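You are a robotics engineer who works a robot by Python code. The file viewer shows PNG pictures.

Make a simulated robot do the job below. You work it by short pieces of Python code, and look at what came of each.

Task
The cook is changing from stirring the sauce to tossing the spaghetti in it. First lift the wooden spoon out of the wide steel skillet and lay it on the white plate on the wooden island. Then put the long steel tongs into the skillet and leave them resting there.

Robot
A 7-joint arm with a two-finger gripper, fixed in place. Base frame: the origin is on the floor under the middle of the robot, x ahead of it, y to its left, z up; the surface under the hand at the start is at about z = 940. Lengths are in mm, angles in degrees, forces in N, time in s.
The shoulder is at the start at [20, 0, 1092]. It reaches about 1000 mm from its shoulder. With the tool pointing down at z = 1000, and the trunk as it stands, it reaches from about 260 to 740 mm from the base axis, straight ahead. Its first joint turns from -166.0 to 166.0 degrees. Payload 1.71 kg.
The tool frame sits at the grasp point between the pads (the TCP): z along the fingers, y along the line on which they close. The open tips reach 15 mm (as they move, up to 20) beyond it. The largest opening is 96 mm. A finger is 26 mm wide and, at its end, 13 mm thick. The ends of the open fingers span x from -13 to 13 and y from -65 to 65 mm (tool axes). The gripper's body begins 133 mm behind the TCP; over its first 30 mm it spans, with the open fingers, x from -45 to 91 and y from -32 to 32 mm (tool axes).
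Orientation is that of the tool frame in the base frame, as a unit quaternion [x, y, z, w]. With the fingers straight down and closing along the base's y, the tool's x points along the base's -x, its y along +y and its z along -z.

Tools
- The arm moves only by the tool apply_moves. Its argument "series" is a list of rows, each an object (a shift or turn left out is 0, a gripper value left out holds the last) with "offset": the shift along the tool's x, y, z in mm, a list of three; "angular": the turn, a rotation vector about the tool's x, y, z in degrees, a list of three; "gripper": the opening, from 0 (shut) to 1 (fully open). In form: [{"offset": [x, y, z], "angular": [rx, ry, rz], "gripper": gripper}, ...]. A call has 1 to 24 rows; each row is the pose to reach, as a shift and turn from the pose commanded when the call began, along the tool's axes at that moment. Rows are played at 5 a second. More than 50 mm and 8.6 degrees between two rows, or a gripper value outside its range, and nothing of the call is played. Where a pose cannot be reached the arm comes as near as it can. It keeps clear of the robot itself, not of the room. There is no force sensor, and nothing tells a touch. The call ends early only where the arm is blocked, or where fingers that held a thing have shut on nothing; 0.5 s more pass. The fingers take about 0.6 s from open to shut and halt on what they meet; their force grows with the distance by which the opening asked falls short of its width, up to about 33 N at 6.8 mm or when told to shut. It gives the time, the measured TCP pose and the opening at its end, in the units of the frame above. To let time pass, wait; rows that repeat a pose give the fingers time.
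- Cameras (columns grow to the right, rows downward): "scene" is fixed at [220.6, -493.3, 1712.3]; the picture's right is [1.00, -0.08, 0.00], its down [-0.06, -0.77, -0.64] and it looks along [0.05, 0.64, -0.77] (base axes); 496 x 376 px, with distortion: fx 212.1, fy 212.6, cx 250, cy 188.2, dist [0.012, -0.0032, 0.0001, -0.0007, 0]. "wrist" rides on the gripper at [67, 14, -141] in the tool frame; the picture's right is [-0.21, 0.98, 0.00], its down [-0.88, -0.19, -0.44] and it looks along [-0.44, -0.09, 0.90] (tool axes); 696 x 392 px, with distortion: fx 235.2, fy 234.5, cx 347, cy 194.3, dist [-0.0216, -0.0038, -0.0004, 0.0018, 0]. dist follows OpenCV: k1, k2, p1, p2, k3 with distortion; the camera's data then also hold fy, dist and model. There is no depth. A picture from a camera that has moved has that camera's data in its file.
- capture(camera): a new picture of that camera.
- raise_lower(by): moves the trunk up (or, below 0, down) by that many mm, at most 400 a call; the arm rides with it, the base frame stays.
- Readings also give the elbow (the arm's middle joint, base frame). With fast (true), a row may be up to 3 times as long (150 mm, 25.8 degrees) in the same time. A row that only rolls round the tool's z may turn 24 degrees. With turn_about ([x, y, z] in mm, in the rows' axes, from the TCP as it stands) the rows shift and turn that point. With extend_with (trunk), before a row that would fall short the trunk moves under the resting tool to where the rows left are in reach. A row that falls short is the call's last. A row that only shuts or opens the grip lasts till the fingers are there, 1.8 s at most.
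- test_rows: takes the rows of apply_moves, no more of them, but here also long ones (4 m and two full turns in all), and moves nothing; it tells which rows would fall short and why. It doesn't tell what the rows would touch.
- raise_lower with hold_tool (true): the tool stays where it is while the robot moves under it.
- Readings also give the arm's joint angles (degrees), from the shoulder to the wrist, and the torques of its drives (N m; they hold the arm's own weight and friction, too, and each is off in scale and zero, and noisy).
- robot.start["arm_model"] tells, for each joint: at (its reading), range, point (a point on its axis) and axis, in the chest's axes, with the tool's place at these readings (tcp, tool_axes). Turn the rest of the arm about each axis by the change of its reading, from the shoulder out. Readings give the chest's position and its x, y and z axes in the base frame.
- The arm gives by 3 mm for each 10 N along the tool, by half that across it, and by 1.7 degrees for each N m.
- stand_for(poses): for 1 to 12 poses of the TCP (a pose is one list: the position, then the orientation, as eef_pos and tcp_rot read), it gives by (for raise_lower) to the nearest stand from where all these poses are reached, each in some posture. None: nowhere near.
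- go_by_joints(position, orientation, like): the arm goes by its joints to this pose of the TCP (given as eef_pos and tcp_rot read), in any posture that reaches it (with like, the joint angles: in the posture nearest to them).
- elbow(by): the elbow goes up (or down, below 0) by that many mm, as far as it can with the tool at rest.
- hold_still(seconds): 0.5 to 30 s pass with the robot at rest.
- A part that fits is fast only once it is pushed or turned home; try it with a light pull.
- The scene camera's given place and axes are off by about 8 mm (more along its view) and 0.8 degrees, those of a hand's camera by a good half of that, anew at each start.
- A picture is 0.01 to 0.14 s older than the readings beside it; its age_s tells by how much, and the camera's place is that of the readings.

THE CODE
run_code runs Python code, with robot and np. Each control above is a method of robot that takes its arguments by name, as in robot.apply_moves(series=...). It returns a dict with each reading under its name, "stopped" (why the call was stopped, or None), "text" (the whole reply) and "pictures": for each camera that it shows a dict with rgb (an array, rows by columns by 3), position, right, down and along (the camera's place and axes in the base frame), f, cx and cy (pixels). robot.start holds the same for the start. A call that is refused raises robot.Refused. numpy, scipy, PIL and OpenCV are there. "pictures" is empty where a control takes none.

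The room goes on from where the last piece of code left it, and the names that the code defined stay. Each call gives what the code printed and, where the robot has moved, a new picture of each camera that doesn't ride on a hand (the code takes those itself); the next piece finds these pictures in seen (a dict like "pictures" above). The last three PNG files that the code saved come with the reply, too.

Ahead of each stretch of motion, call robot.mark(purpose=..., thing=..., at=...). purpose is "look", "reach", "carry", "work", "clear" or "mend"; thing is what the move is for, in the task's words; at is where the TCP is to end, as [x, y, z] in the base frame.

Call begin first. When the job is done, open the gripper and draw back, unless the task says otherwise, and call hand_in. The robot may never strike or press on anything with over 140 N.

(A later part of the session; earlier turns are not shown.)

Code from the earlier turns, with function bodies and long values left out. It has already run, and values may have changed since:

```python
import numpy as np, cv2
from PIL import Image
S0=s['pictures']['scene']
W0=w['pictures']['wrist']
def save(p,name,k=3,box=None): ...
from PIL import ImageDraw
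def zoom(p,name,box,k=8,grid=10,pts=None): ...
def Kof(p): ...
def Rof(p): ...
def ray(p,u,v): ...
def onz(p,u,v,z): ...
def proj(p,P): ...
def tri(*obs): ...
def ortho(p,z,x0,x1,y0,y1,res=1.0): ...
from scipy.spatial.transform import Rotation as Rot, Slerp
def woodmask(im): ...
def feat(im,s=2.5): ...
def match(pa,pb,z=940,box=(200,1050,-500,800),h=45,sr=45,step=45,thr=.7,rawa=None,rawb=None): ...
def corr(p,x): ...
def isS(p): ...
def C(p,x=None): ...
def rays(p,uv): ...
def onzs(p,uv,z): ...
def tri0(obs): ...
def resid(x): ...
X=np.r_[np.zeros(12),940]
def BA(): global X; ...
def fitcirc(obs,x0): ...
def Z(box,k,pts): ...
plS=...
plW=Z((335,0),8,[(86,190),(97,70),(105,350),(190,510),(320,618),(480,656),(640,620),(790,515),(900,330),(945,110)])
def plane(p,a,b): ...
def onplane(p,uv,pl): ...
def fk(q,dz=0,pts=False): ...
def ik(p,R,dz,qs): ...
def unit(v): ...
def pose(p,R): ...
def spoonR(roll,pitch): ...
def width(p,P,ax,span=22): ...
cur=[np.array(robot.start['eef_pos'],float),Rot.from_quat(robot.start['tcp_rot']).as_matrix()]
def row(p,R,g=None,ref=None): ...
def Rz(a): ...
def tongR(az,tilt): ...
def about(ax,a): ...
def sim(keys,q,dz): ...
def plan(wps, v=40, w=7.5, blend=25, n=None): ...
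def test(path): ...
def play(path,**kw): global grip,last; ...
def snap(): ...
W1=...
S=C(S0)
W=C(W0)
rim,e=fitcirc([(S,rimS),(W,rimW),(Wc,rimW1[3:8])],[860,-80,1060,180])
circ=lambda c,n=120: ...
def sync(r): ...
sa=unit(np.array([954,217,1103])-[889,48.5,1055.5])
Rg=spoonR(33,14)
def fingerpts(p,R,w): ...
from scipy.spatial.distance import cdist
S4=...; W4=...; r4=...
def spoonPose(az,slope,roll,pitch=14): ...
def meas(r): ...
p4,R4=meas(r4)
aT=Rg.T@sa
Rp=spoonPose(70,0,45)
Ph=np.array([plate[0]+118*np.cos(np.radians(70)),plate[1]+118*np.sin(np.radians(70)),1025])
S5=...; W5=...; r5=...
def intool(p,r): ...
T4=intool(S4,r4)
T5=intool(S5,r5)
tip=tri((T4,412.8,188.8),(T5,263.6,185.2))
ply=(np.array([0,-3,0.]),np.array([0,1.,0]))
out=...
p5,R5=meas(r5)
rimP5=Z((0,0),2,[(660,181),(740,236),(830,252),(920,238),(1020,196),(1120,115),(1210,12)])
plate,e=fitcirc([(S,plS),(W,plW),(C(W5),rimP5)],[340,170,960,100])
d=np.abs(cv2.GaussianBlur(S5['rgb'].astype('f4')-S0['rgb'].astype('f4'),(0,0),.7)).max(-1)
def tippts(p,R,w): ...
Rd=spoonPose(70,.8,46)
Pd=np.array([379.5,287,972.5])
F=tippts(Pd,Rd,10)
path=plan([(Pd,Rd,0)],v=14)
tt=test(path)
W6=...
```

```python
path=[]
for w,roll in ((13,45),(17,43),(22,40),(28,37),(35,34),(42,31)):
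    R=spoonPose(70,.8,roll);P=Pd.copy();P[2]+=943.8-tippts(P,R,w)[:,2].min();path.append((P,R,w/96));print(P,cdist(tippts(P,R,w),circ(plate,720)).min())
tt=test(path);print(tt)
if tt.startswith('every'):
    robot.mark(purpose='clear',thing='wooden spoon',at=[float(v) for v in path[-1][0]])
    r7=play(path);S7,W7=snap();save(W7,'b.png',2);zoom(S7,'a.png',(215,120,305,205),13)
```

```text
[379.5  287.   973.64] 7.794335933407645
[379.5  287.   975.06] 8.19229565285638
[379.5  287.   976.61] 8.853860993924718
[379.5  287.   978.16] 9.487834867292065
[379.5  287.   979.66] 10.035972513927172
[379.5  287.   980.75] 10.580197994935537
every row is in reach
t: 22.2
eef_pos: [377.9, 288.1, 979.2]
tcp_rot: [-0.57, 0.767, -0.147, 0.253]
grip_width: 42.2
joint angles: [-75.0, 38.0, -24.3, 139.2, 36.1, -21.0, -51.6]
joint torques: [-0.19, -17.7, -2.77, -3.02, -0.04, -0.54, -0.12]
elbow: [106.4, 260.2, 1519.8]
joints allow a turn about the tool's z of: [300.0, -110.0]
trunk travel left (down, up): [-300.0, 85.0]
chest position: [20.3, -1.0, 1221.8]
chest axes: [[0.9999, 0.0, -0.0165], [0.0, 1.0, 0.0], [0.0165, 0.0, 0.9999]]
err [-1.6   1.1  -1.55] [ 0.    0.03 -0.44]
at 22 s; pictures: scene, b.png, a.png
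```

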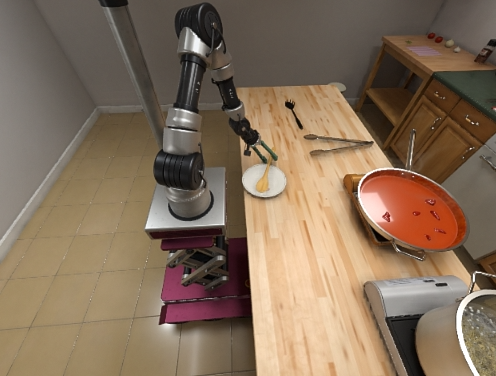

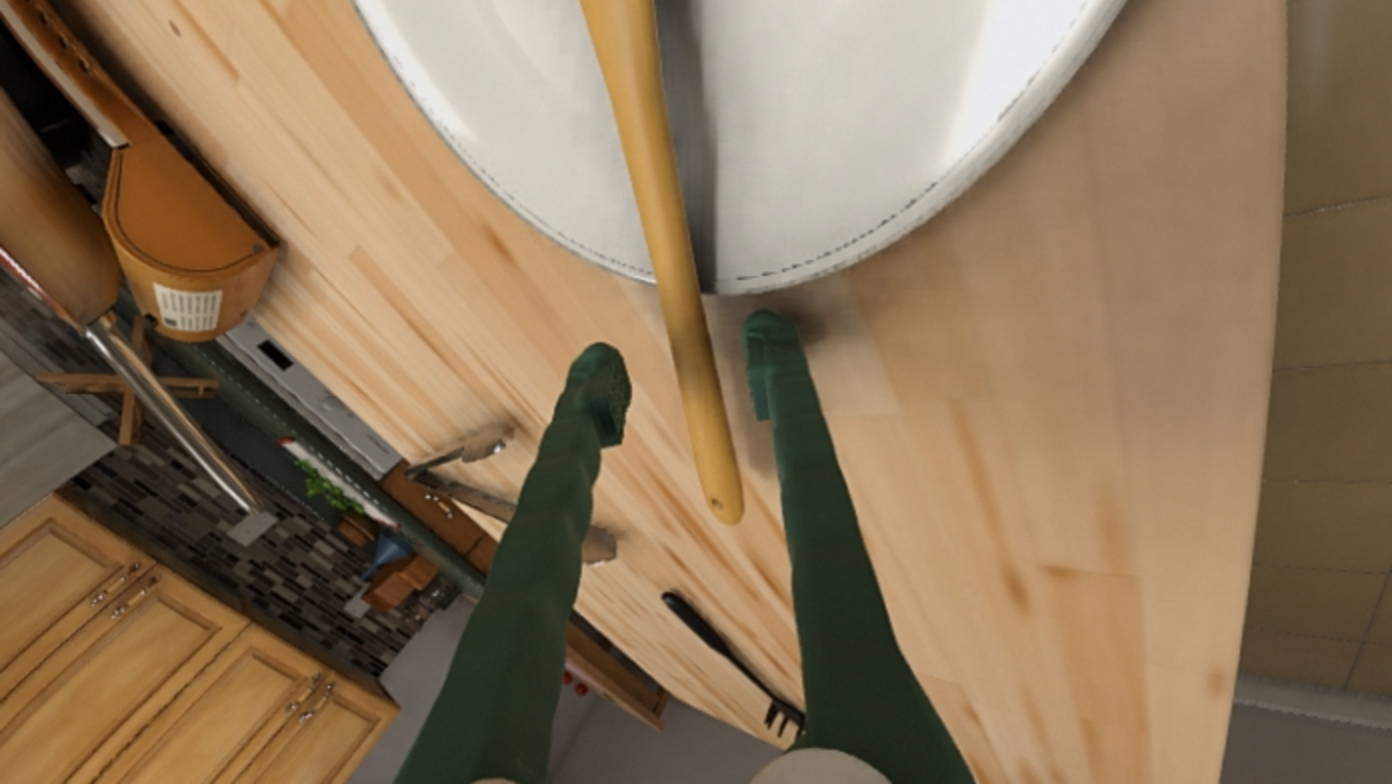

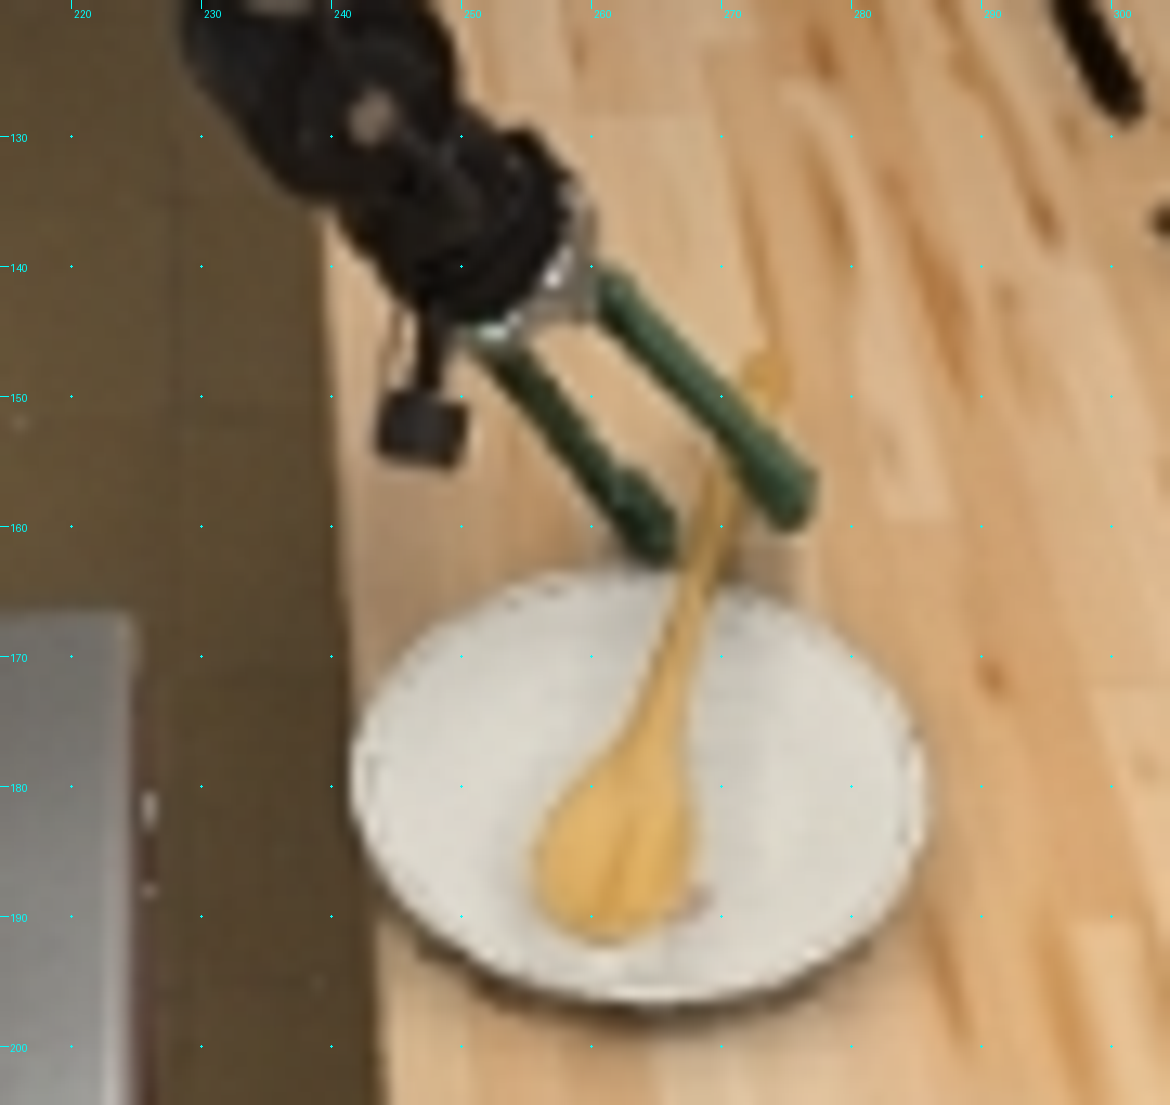

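```python
def gridortho(p,z,box,res=.5):
    im=Image.fromarray(ortho(C(p),z,*box,res));d=ImageDraw.Draw(im)
    for x in range(box[0],box[1],20):
        d.text(((x-box[0])/res,2),str(x),fill='blue')
        for y in range(box[2],box[3],20):
            X_=(x-box[0])/res;Y_=(box[3]-y)/res;d.ellipse([X_-1,Y_-1,X_+1,Y_+1],fill='blue')
    for y in range(box[2],box[3],20): d.text((2,(box[3]-y)/res-10),str(y),fill='blue')
    return np.array(im)
box=(560,1000,300,500)
Image.fromarray(np.vstack([gridortho(p,966,box,1/3) for p in (W0,W4,W1)])).save('a.png')
print('tong tips',tri((S,303.3,136.5),(W,541,125.5)),tri((S,309.3,152.5),(W,480.7,136.5),(C(W7),253,222)))
print('hinge',tri((W,496.3,252),(C(W4),454,184.5),(C(W1),440,216.5)))
```

```text
tong tips (array([598.8, 470.7, 957.9]), [0.1, 0.1]) (array([596.6, 333. , 962. ]), [1.4, 1.3, 2.6])
hinge (array([959.7, 394.4, 962.6]), [0.2, 0.3, 0.5])
at 22 s; pictures: a.png
```

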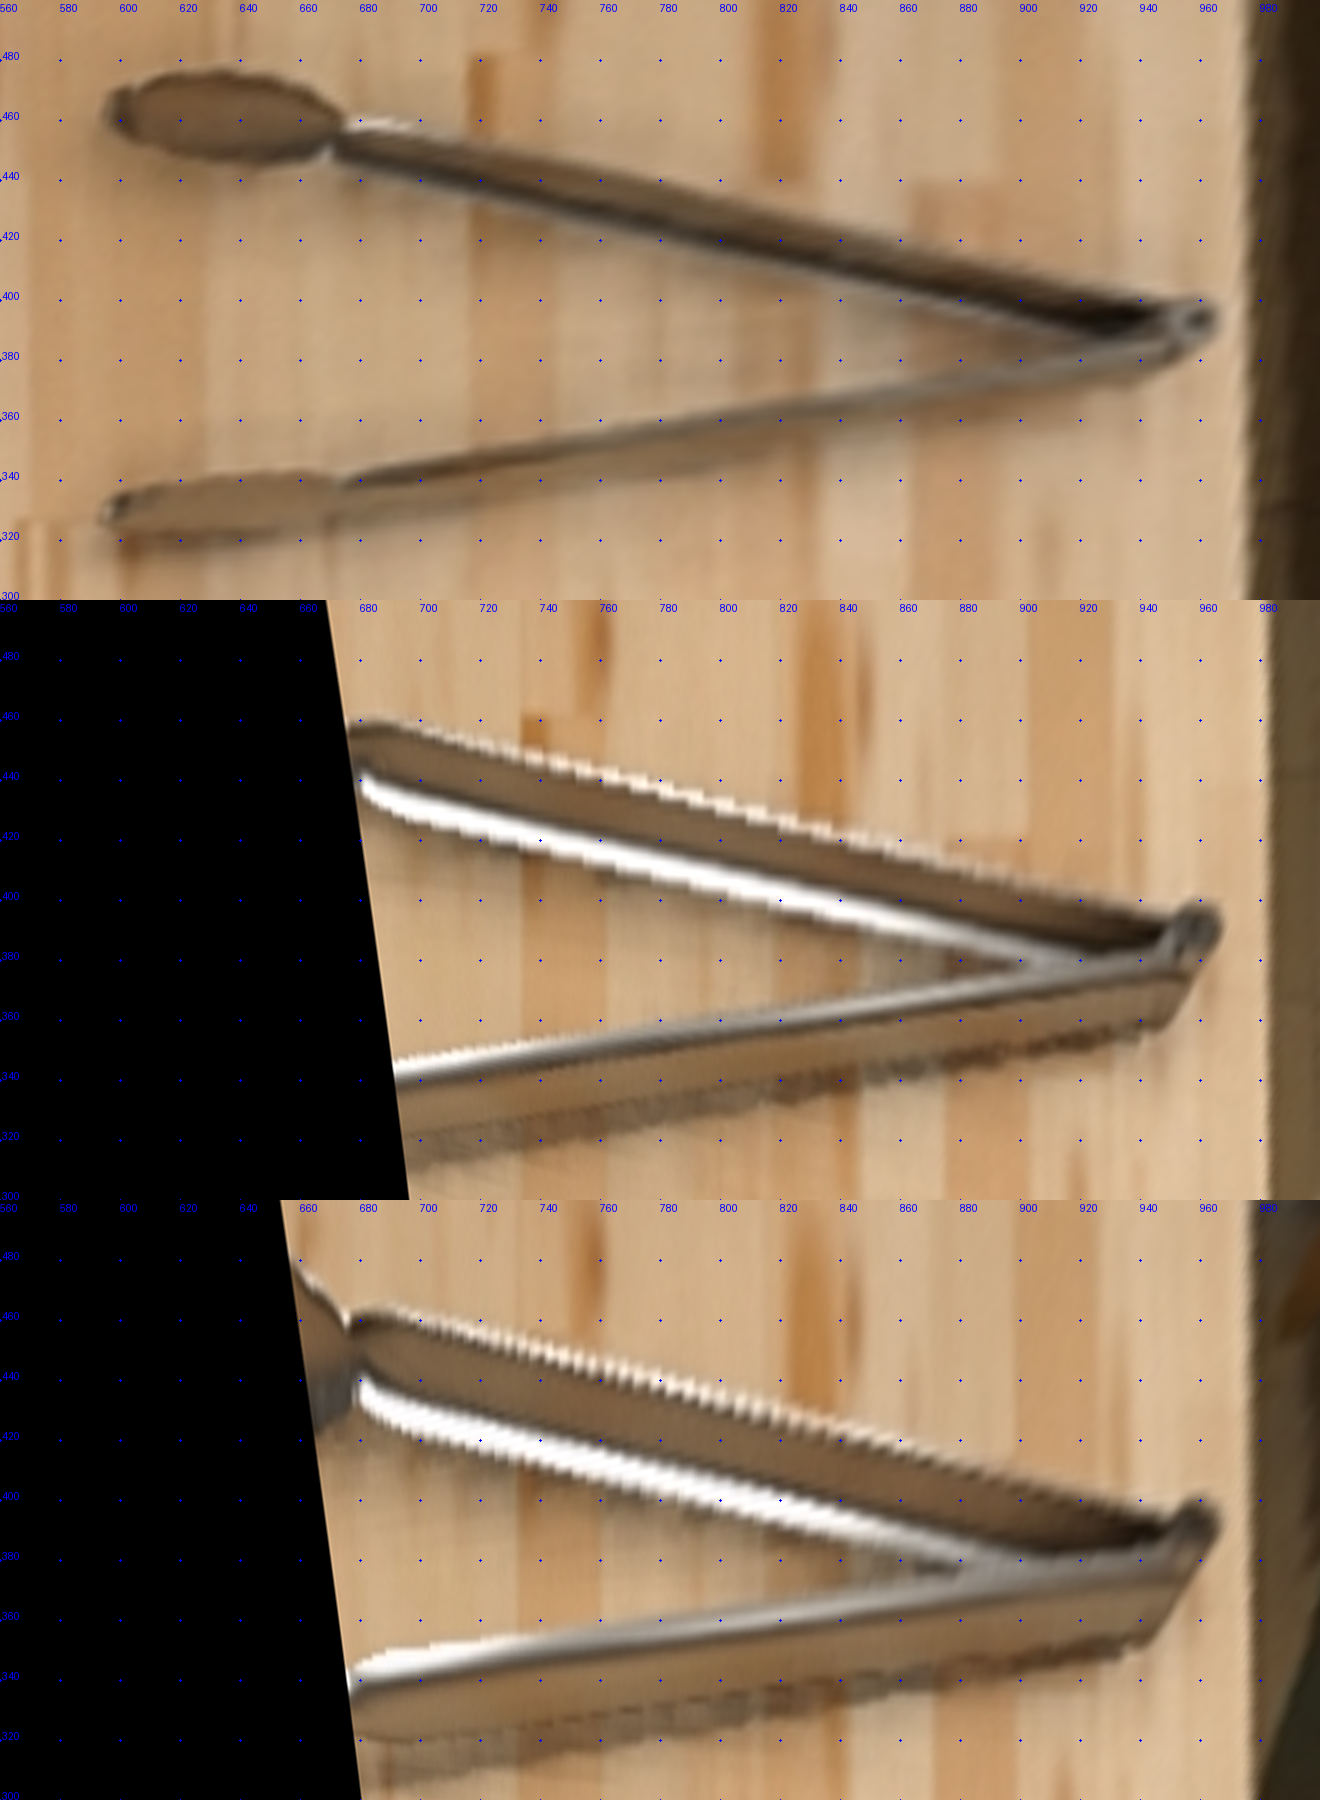

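```python
Rt=tongR(-1,46);Pt=np.array([815,396.5,964.5]);Ppre=np.array([778,397,1030.])
up=cur[0]-60*unit(cur[1][:,2]+[0,0,-1])
path=plan([(up,cur[1],.5),([440,312,1075],Slerp([0,1],Rot.from_matrix([cur[1],Rt]))(.17).as_matrix(),.65),(Ppre,Rt,1)],v=36,w=7.3,blend=20);tt=test(path);print(len(path),tt)
for a in path[:5]:print(a[0],a[2])
sim([('a',cur[0],cur[1]),('up',up,cur[1]),('pre',Ppre,Rt),('g',Pt,Rt),('l',Pt+[-10,-20,170],Rt),('o',[945,-122,1130],tongR(-24,53)),('i',[945,-122,1072],tongR(-24,55))],np.array(r7['joint angles']),130)
if tt.startswith('every'):
    robot.mark(purpose='reach',thing='long steel tongs',at=[float(v) for v in Ppre])
    r8=play(path);S8,W8=snap();save(W8,'b.png',2);save(S8,'a.png',3)
```

```text
18 every row is in reach
[374.95 286.47 996.01] 0.4543
[ 369.42  286.36 1023.4 ] 0.4875
[ 382.53  291.92 1046.29] 0.5372
[ 411.61  302.09 1061.36] 0.5951
[ 441.44  311.81 1071.3 ] 0.6464
up [-89.  30. -39. 141.  44. -12. -61.] 0.0 elbow [  71.  228. 1554.]
pre [ -50.   68.  -32.   58.   -7.   22. -128.] 0.0 elbow [ 305.  279. 1341.]
g [ -44.   79.  -31.   42.   -6.   26. -127.] 0.0 elbow [ 342.  263. 1261.]
l [ -44.   61.  -28.   51.   -7.   32. -136.] 0.0 elbow [ 318.  242. 1384.]
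o [  -4.   68.  -22.   39.   -4.   25. -148.] 0.0 elbow [ 425.   10. 1336.]
i [  -6.   71.  -27.   44.   -4.   16. -143.] 0.0 elbow [ 431.   23. 1311.]
t: 28.5
eef_pos: [777.6, 395.0, 1030.9]
tcp_rot: [0.921, -0.008, 0.389, 0.002]
grip_width: 96.0
joint angles: [-50.0, 66.9, -32.7, 59.7, -6.3, 21.5, -128.0]
joint torques: [-0.54, -27.88, -5.32, -7.71, -0.38, -0.38, -0.13]
elbow: [284.3, 282.1, 1350.8]
joints allow a turn about the tool's z of: [340.0, -70.0]
trunk travel left (down, up): [-300.0, 85.0]
chest position: [20.7, -0.9, 1221.7]
chest axes: [[0.9999, 0.0, -0.0168], [0.0, 1.0, -0.0001], [0.0168, 0.0001, 0.9999]]
err [-0.4 -2.   0.9] [0.15 0.2  0.07]
at 29 s; pictures: scene, b.png, a.png
```

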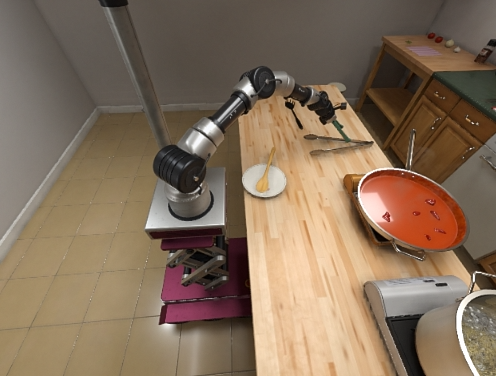

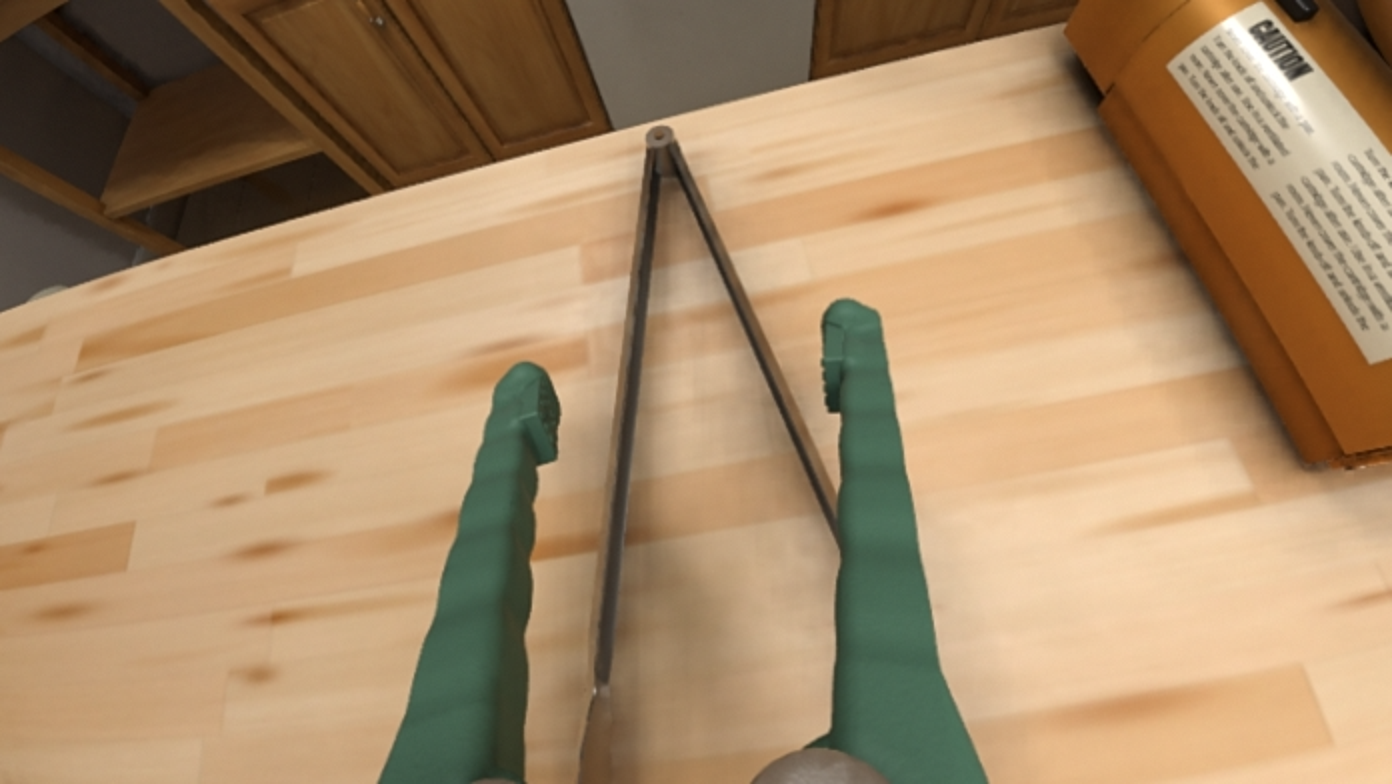

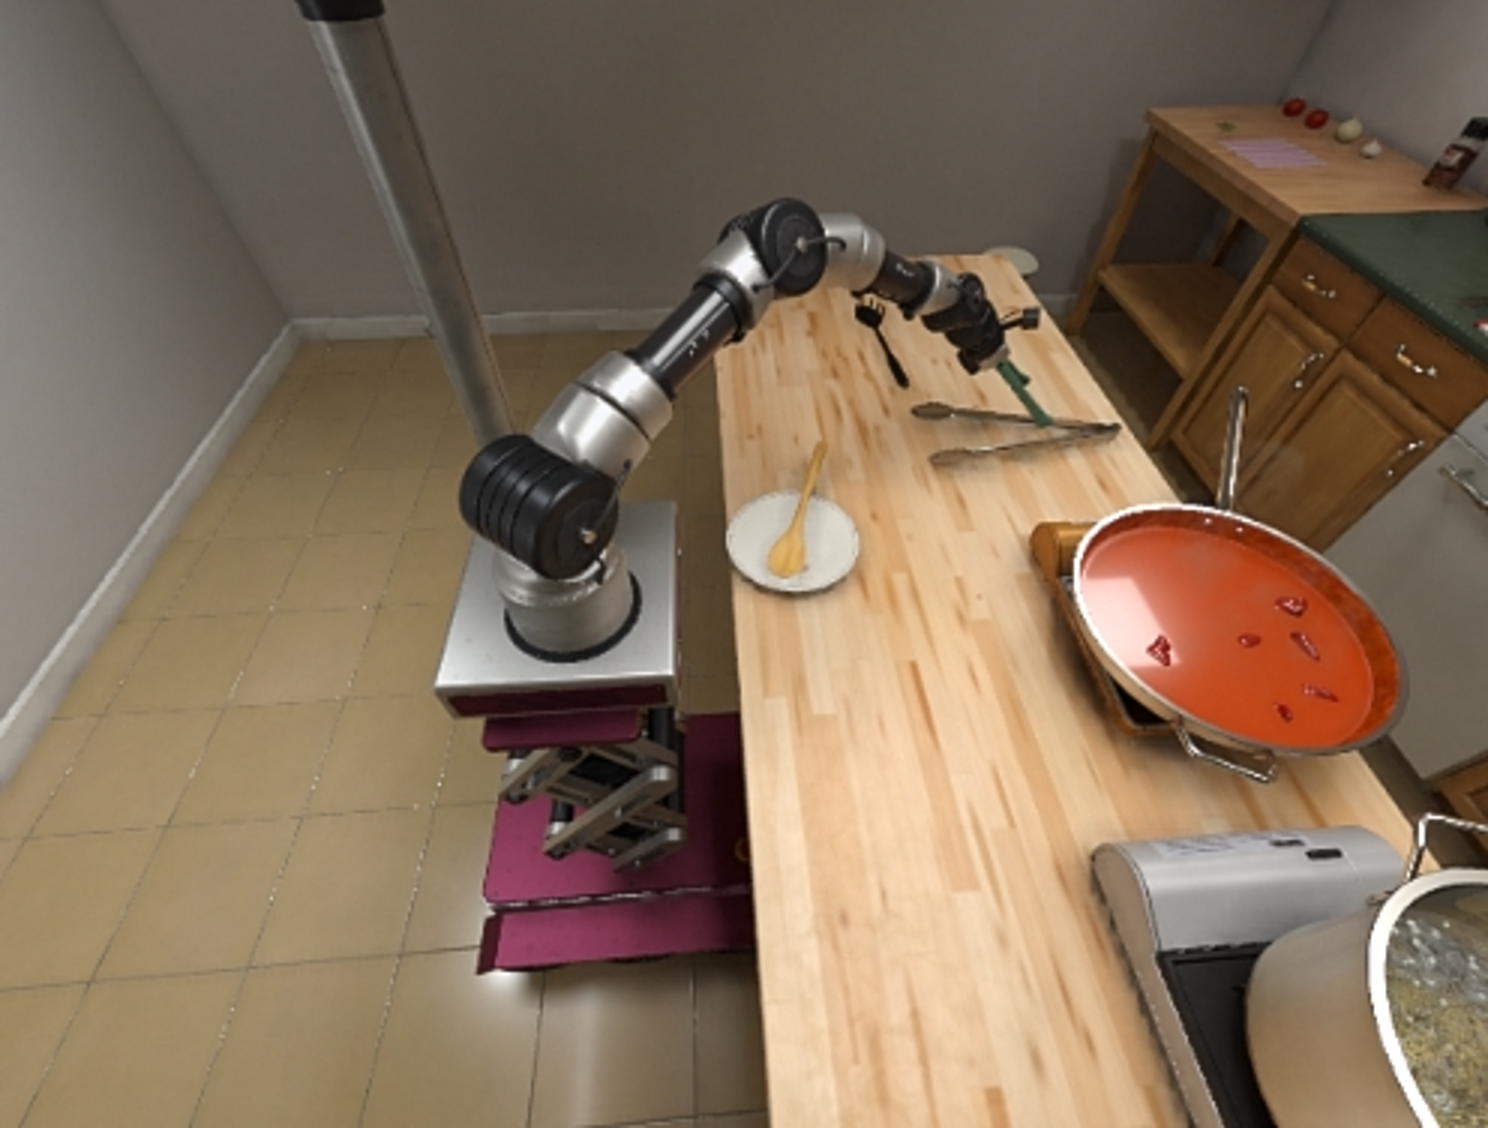

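```python
M8=match(C(W4),C(W8),z=X[12],box=(600,1050,100,900),h=30,sr=15,step=30)
print(np.median([m[4] for m in M8],0),len(M8))
Image.fromarray(gridortho(W8,966,(620,1000,300,500),.25)).save('a.png')
print('hinge',tri((W,496.3,252),(C(W4),454,184.5),(C(W1),440,216.5),(C(W8),329.3,67.5)))
p8,R8=meas(r8)
for uv in [(279.8,205),(411,180)]:
    print(onplane(intool(W8,r8),uv,(np.array([0,0,0.]),np.array([0,0,1.]))))
print(onplane(intool(W4,r4),(341.8,188),(np.array([0,0,0.]),np.array([0,0,1.]))))
```

```text
[1.74 1.19 0.  ] 113
hinge (array([958.9, 392.8, 964.4]), [0.8, 0.2, 1.2, 1.8])
[ -3.42 -44.01   0.  ]
[-2.85 47.77  0.  ]
[1.99 0.84 0.  ]
at 29 s; pictures: a.png
```

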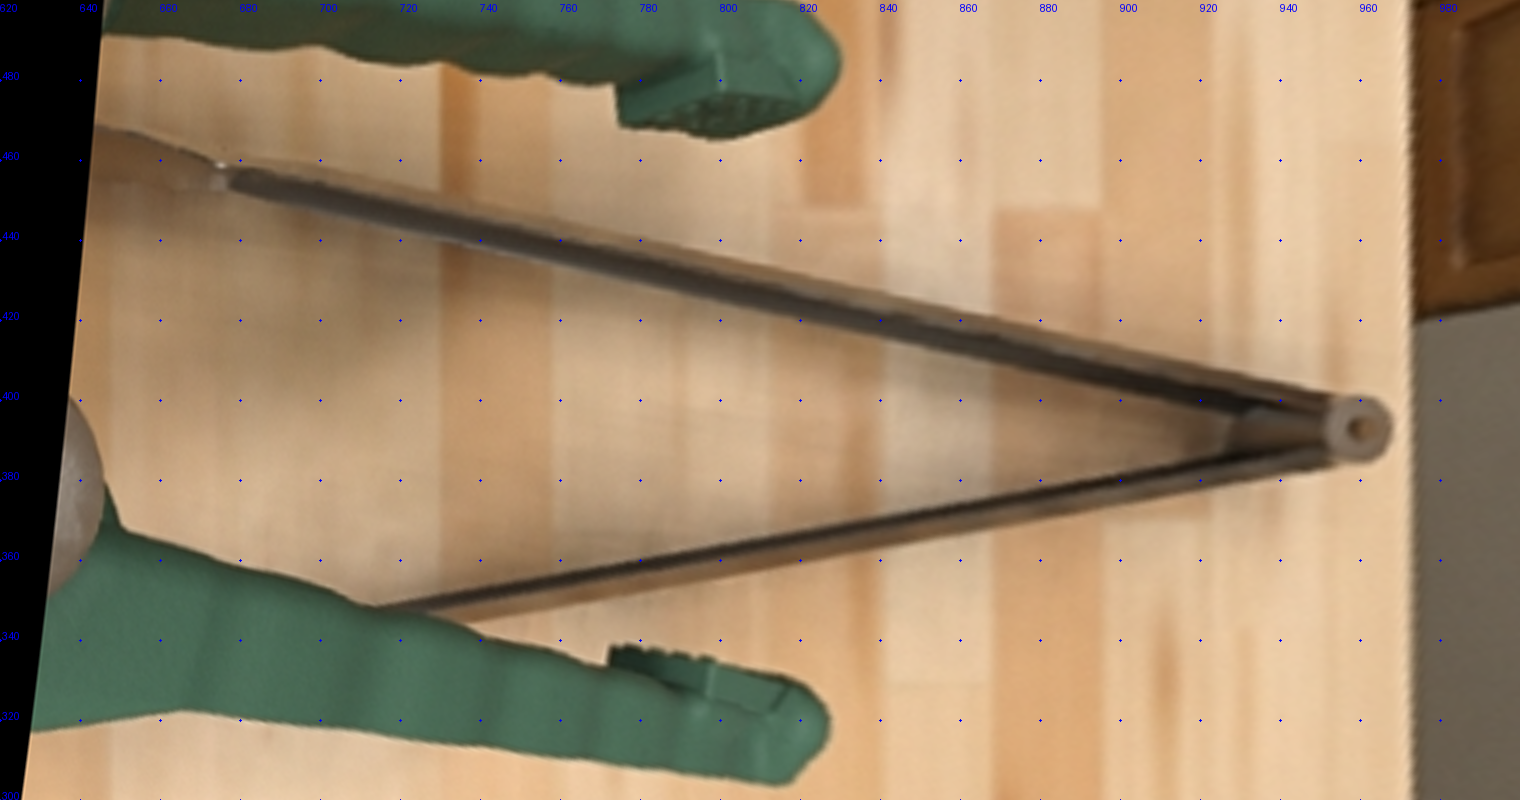

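```python
Pt=np.array([819,397,964.])
path=plan([([808,397,995],Rt,1),(Pt,Rt,1)],v=20,blend=10);tt=test(path);print(len(path),tt)
if tt.startswith('every'):
    robot.mark(purpose='reach',thing='long steel tongs',at=[float(v) for v in Pt])
    r9=play(path);S9,W9=snap();save(W9,'b.png',2);zoom(S9,'a.png',(290,95,390,170),12)
```

```text
6 every row is in reach
t: 30.1
eef_pos: [818.3, 395.6, 964.5]
tcp_rot: [0.921, -0.01, 0.388, 0.004]
grip_width: 96.0
joint angles: [-43.1, 79.2, -30.2, 40.8, -6.6, 26.9, -127.2]
joint torques: [-0.94, -30.67, -4.4, -7.62, -0.4, -0.45, -0.14]
elbow: [327.4, 262.2, 1263.7]
joints allow a turn about the tool's z of: [320.0, -50.0]
trunk travel left (down, up): [-300.0, 85.0]
chest position: [20.7, -1.0, 1221.7]
chest axes: [[0.9999, 0.0, -0.0168], [0.0, 1.0, 0.0], [0.0168, 0.0, 0.9999]]
err [-0.7 -1.4  0.5] [ 0.03  0.31 -0.23]
at 30 s; pictures: scene, b.png, a.png
```

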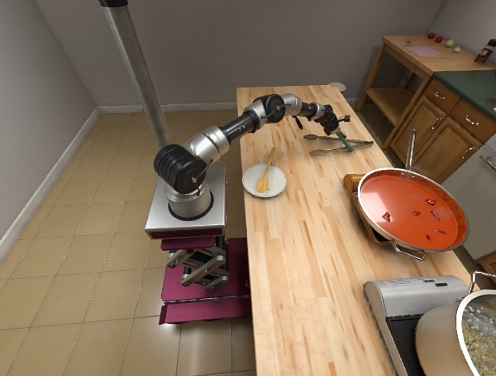

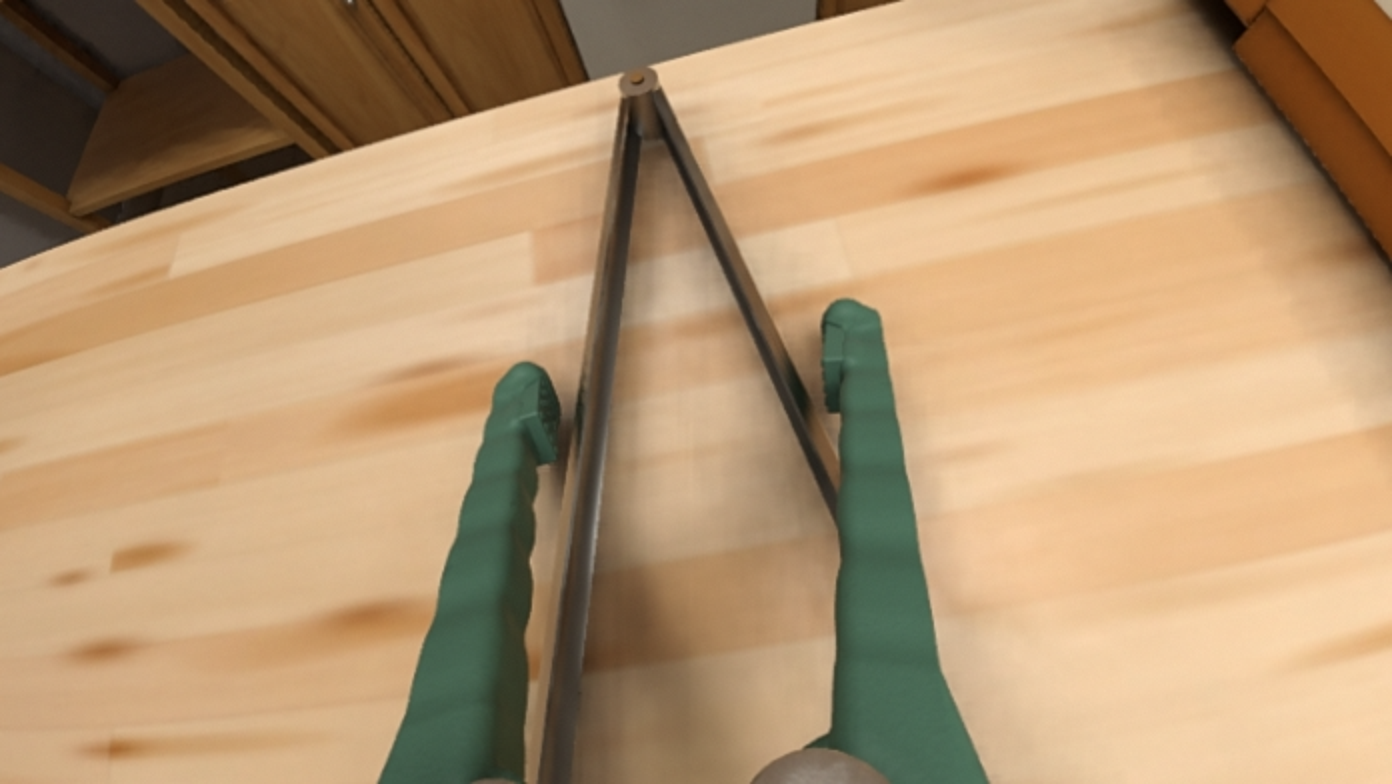

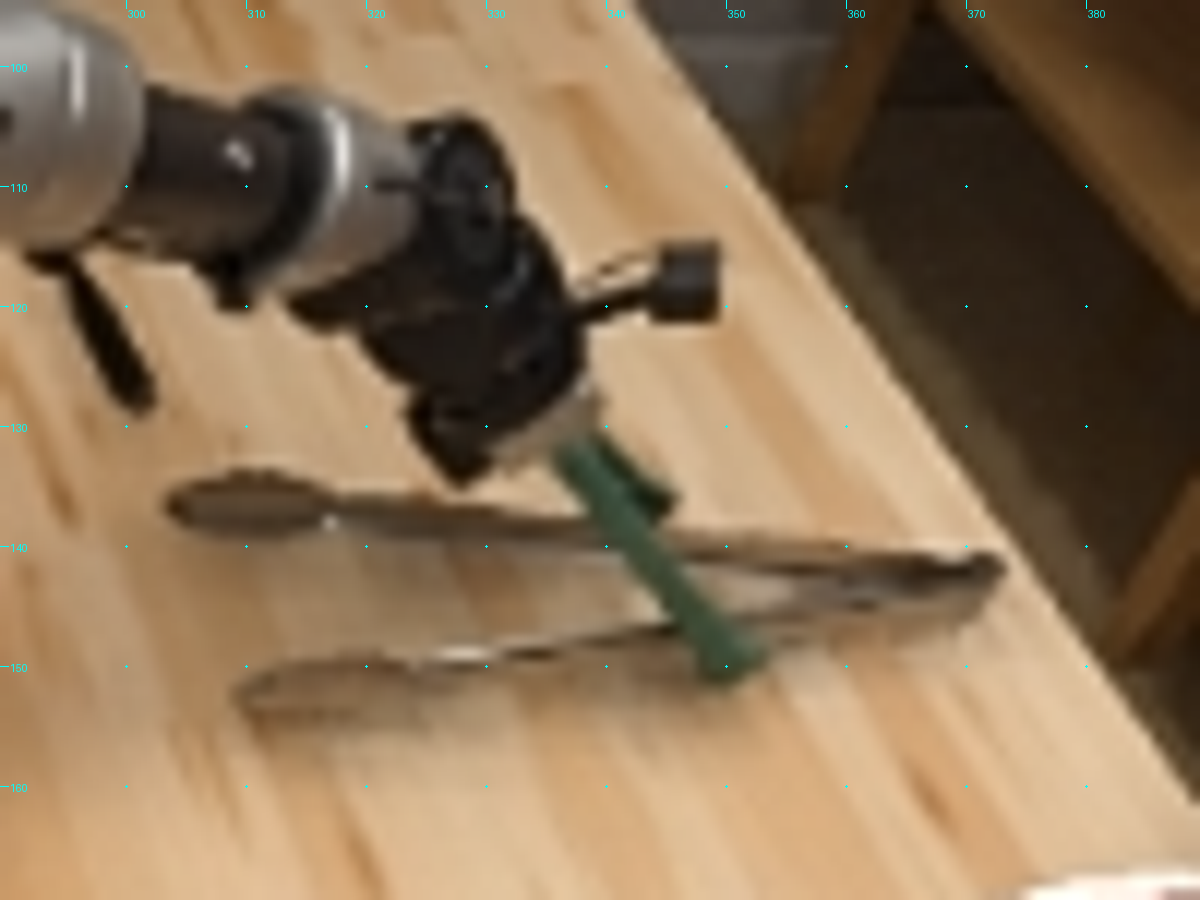

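```python
robot.mark(purpose='reach',thing='long steel tongs',at=[float(v) for v in Pt])
r10=play([(Pt,Rt,g) for g in (.82,.68,.52,.36,.18,0)]);S10,W10=snap();save(W10,'b.png',2);zoom(S10,'a.png',(290,95,390,170),12)
```

```text
t: 33.7
eef_pos: [819.2, 397.2, 965.2]
tcp_rot: [0.922, -0.011, 0.387, 0.006]
grip_width: 18.7
joint angles: [-43.1, 79.4, -30.1, 40.1, -6.8, 27.6, -127.0]
joint torques: [-1.61, -28.3, -3.92, -6.54, -0.23, -0.09, -0.05]
elbow: [325.0, 260.4, 1263.6]
joints allow a turn about the tool's z of: [320.0, -50.0]
trunk travel left (down, up): [-300.0, 85.0]
chest position: [20.4, -1.1, 1221.7]
chest axes: [[0.9999, 0.0, -0.0165], [0.0, 1.0, 0.0], [0.0165, 0.0, 0.9999]]
err [0.2 0.2 1.2] [-0.14  0.46 -0.43]
at 34 s; pictures: scene, b.png, a.png
```

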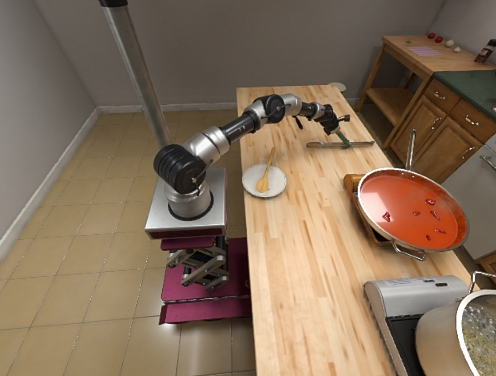

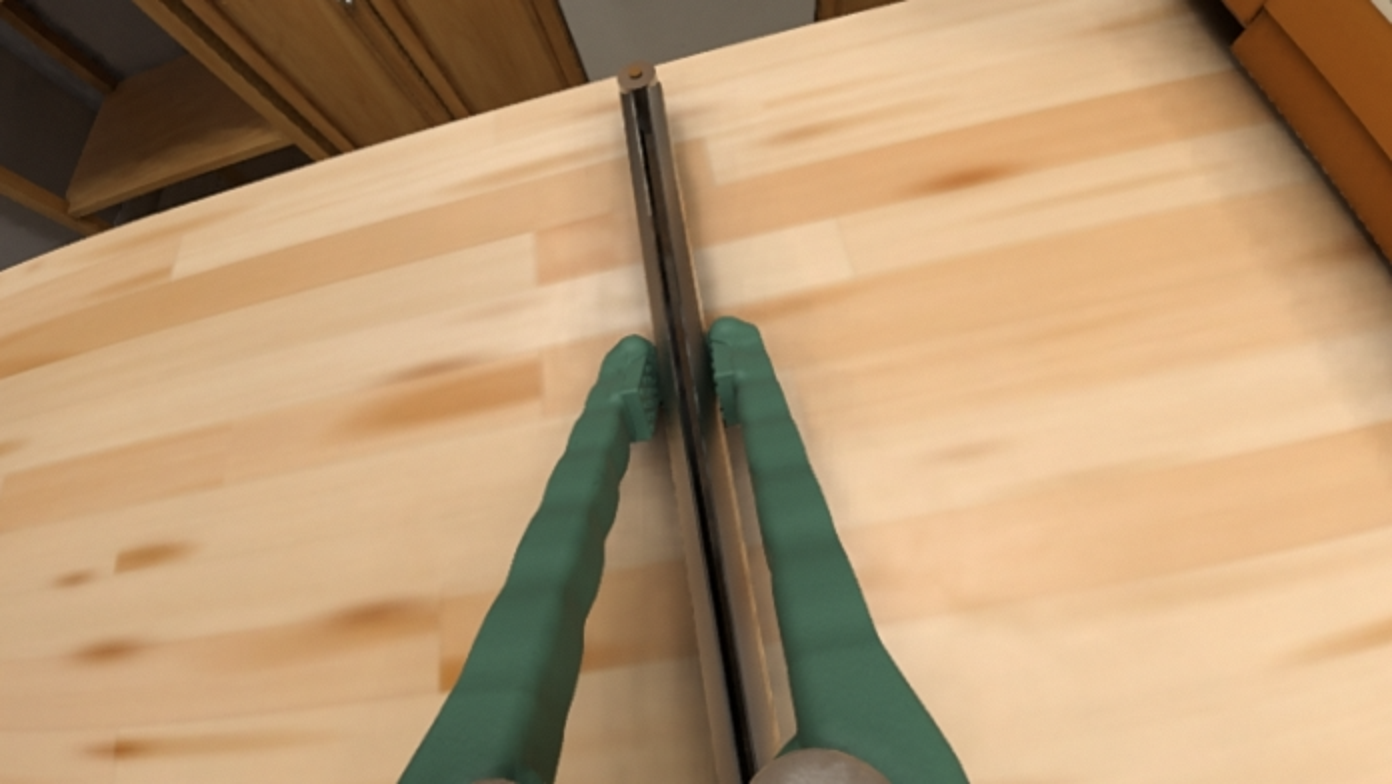

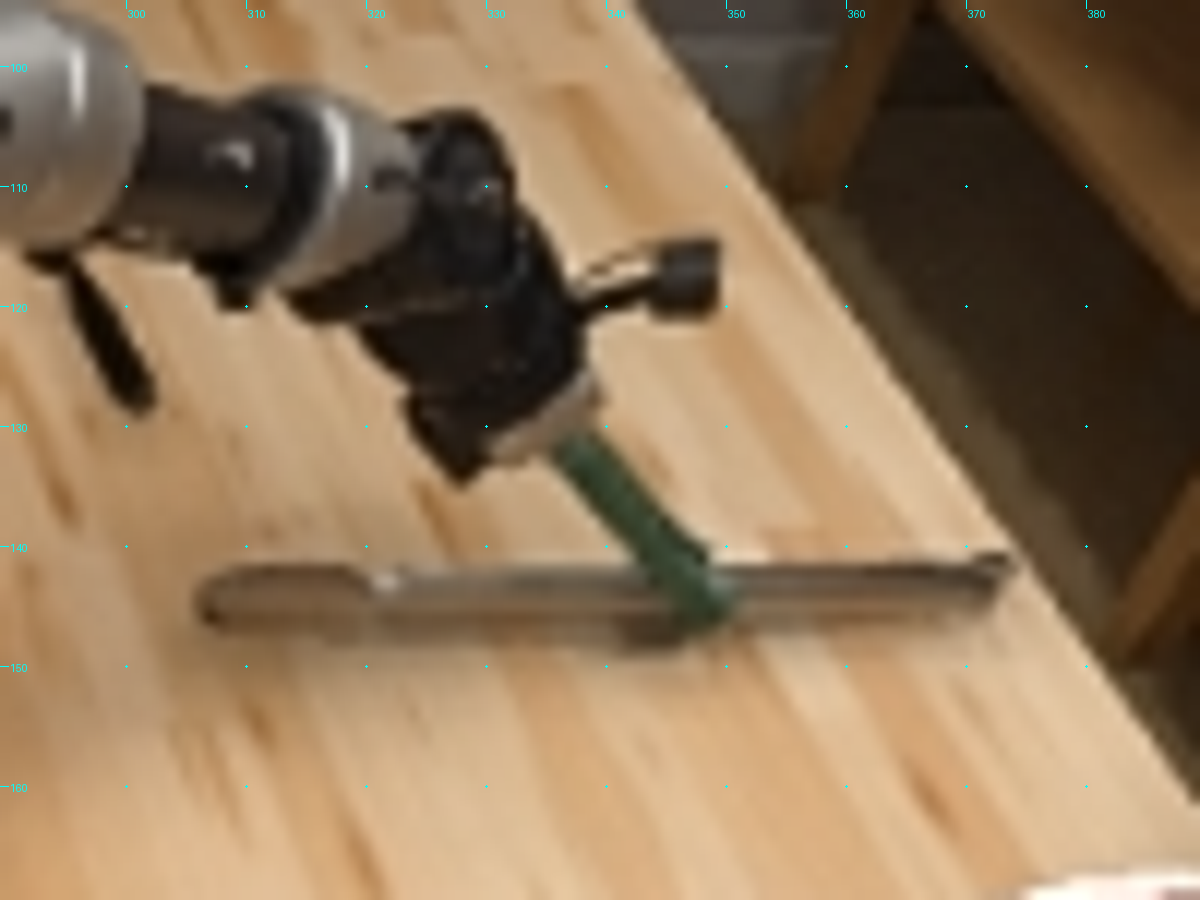

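```python
Pu=np.array([805,340,1145.])
path=plan([([808,394,1060],tongR(-2,47),0),(Pu,tongR(-5,48),0)],v=28,blend=25);tt=test(path);print(len(path),tt)
if tt.startswith('every'):
    robot.mark(purpose='carry',thing='long steel tongs',at=[float(v) for v in Pu])
    r11=play(path);S11,W11=snap();save(W11,'b.png',2);zoom(S11,'a.png',(290,70,420,180),10)
```

```text
9 every row is in reach
t: 36.0
eef_pos: [804.8, 340.8, 1143.1]
tcp_rot: [0.913, -0.039, 0.405, 0.018]
grip_width: 18.7
joint angles: [-46.0, 57.8, -32.4, 58.7, -7.1, 28.7, -132.7]
joint torques: [-1.18, -28.74, -6.01, -9.0, -0.6, -0.61, -0.1]
elbow: [282.9, 242.7, 1407.0]
joints allow a turn about the tool's z of: [340.0, -60.0]
trunk travel left (down, up): [-300.0, 85.0]
chest position: [20.4, -0.0, 1219.3]
chest axes: [[0.9999, 0.0, -0.017], [0.0, 1.0, -0.0002], [0.017, 0.0002, 0.9999]]
err [-0.2  0.8 -1.9] [-0.06  0.16  0.08]
at 36 s; pictures: scene, b.png, a.png
```

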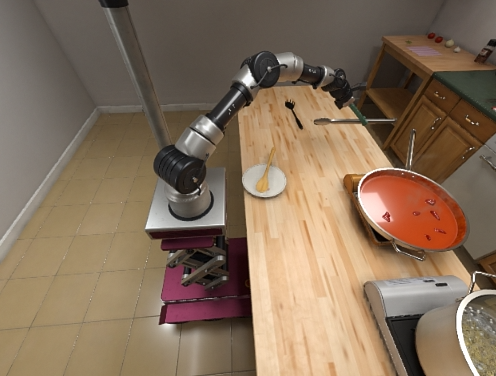

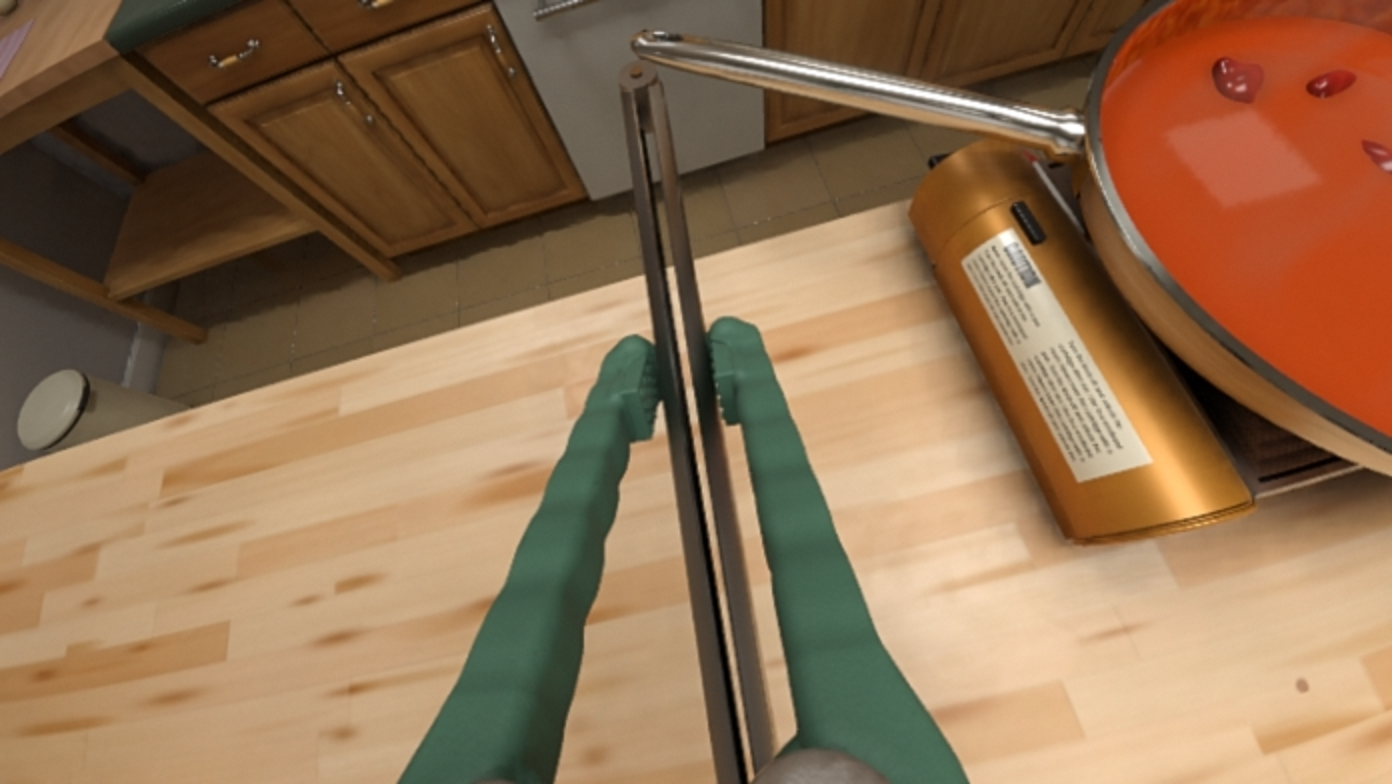

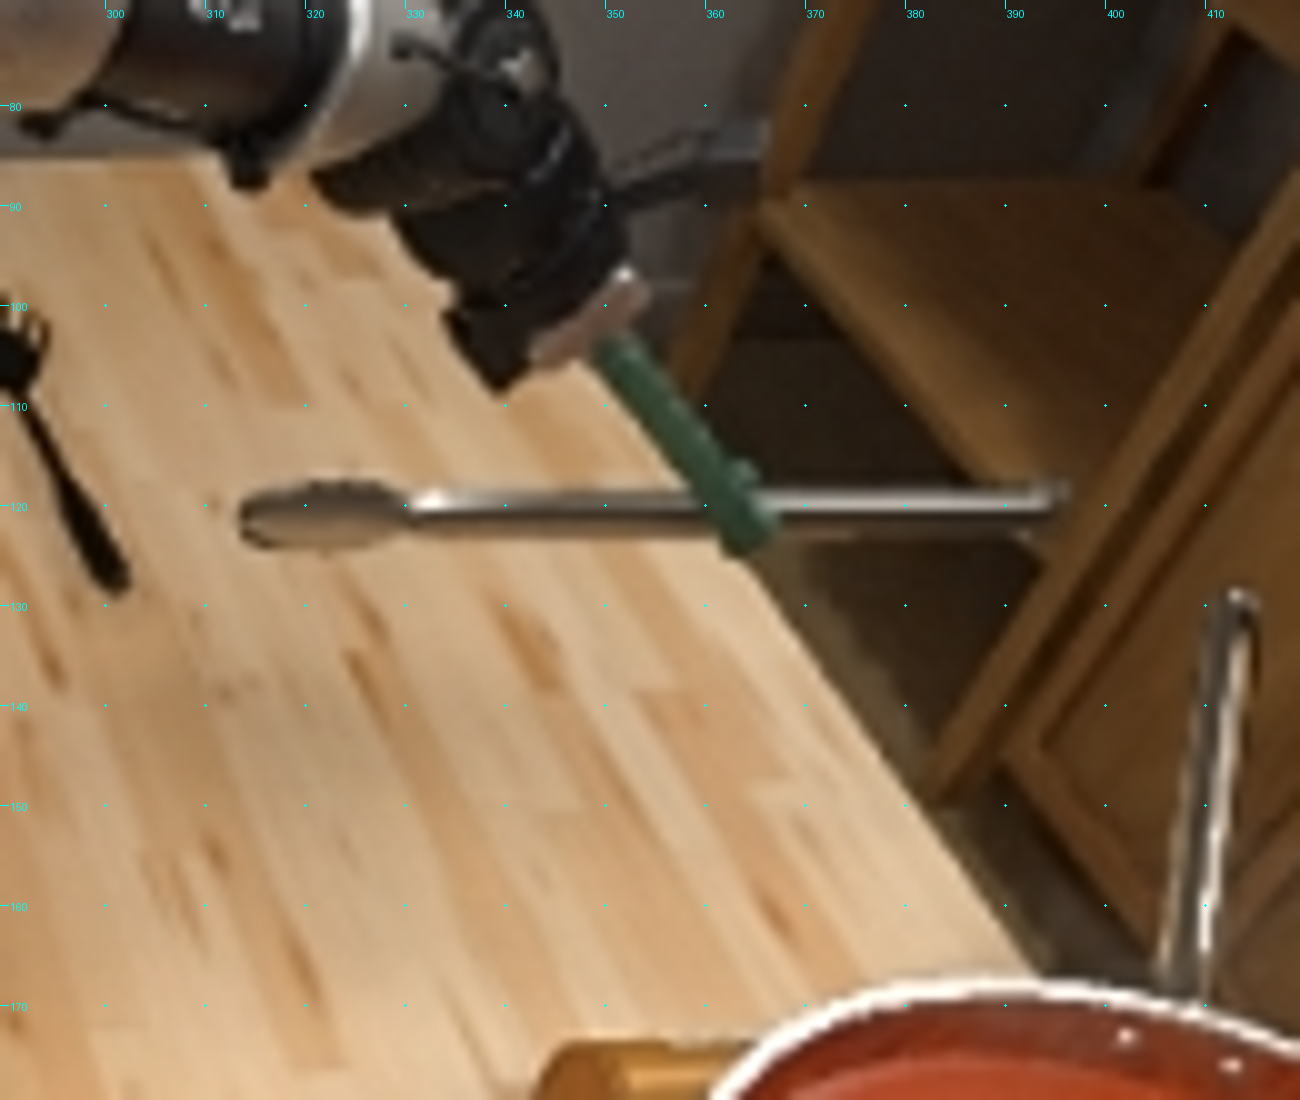

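```python
def rz(p,uv):
    o,d=ray(C(p),*uv);t=((rim[:2]-o[:2])@d[:2])/(d[:2]@d[:2]);P=o+t*d;return round(np.linalg.norm(P[:2]-rim[:2]),1),round(P[2],1)
def bright(p,g=.6):
    q=dict(p);q['rgb']=(255*(p['rgb']/255.)**g).astype('u1');return q
zoom(bright(W6),'a.png',(0,0,170,150),8,10,pts=proj(C(W6),circ(rim)))
zoom(bright(W11),'b.png',(500,0,696,270),5,10,pts=proj(C(W11),circ(rim)[:62]))
print(W6['position'])
```

```text
[ 253.4  226.  1044.6]
at 36 s; pictures: a.png, b.png
```

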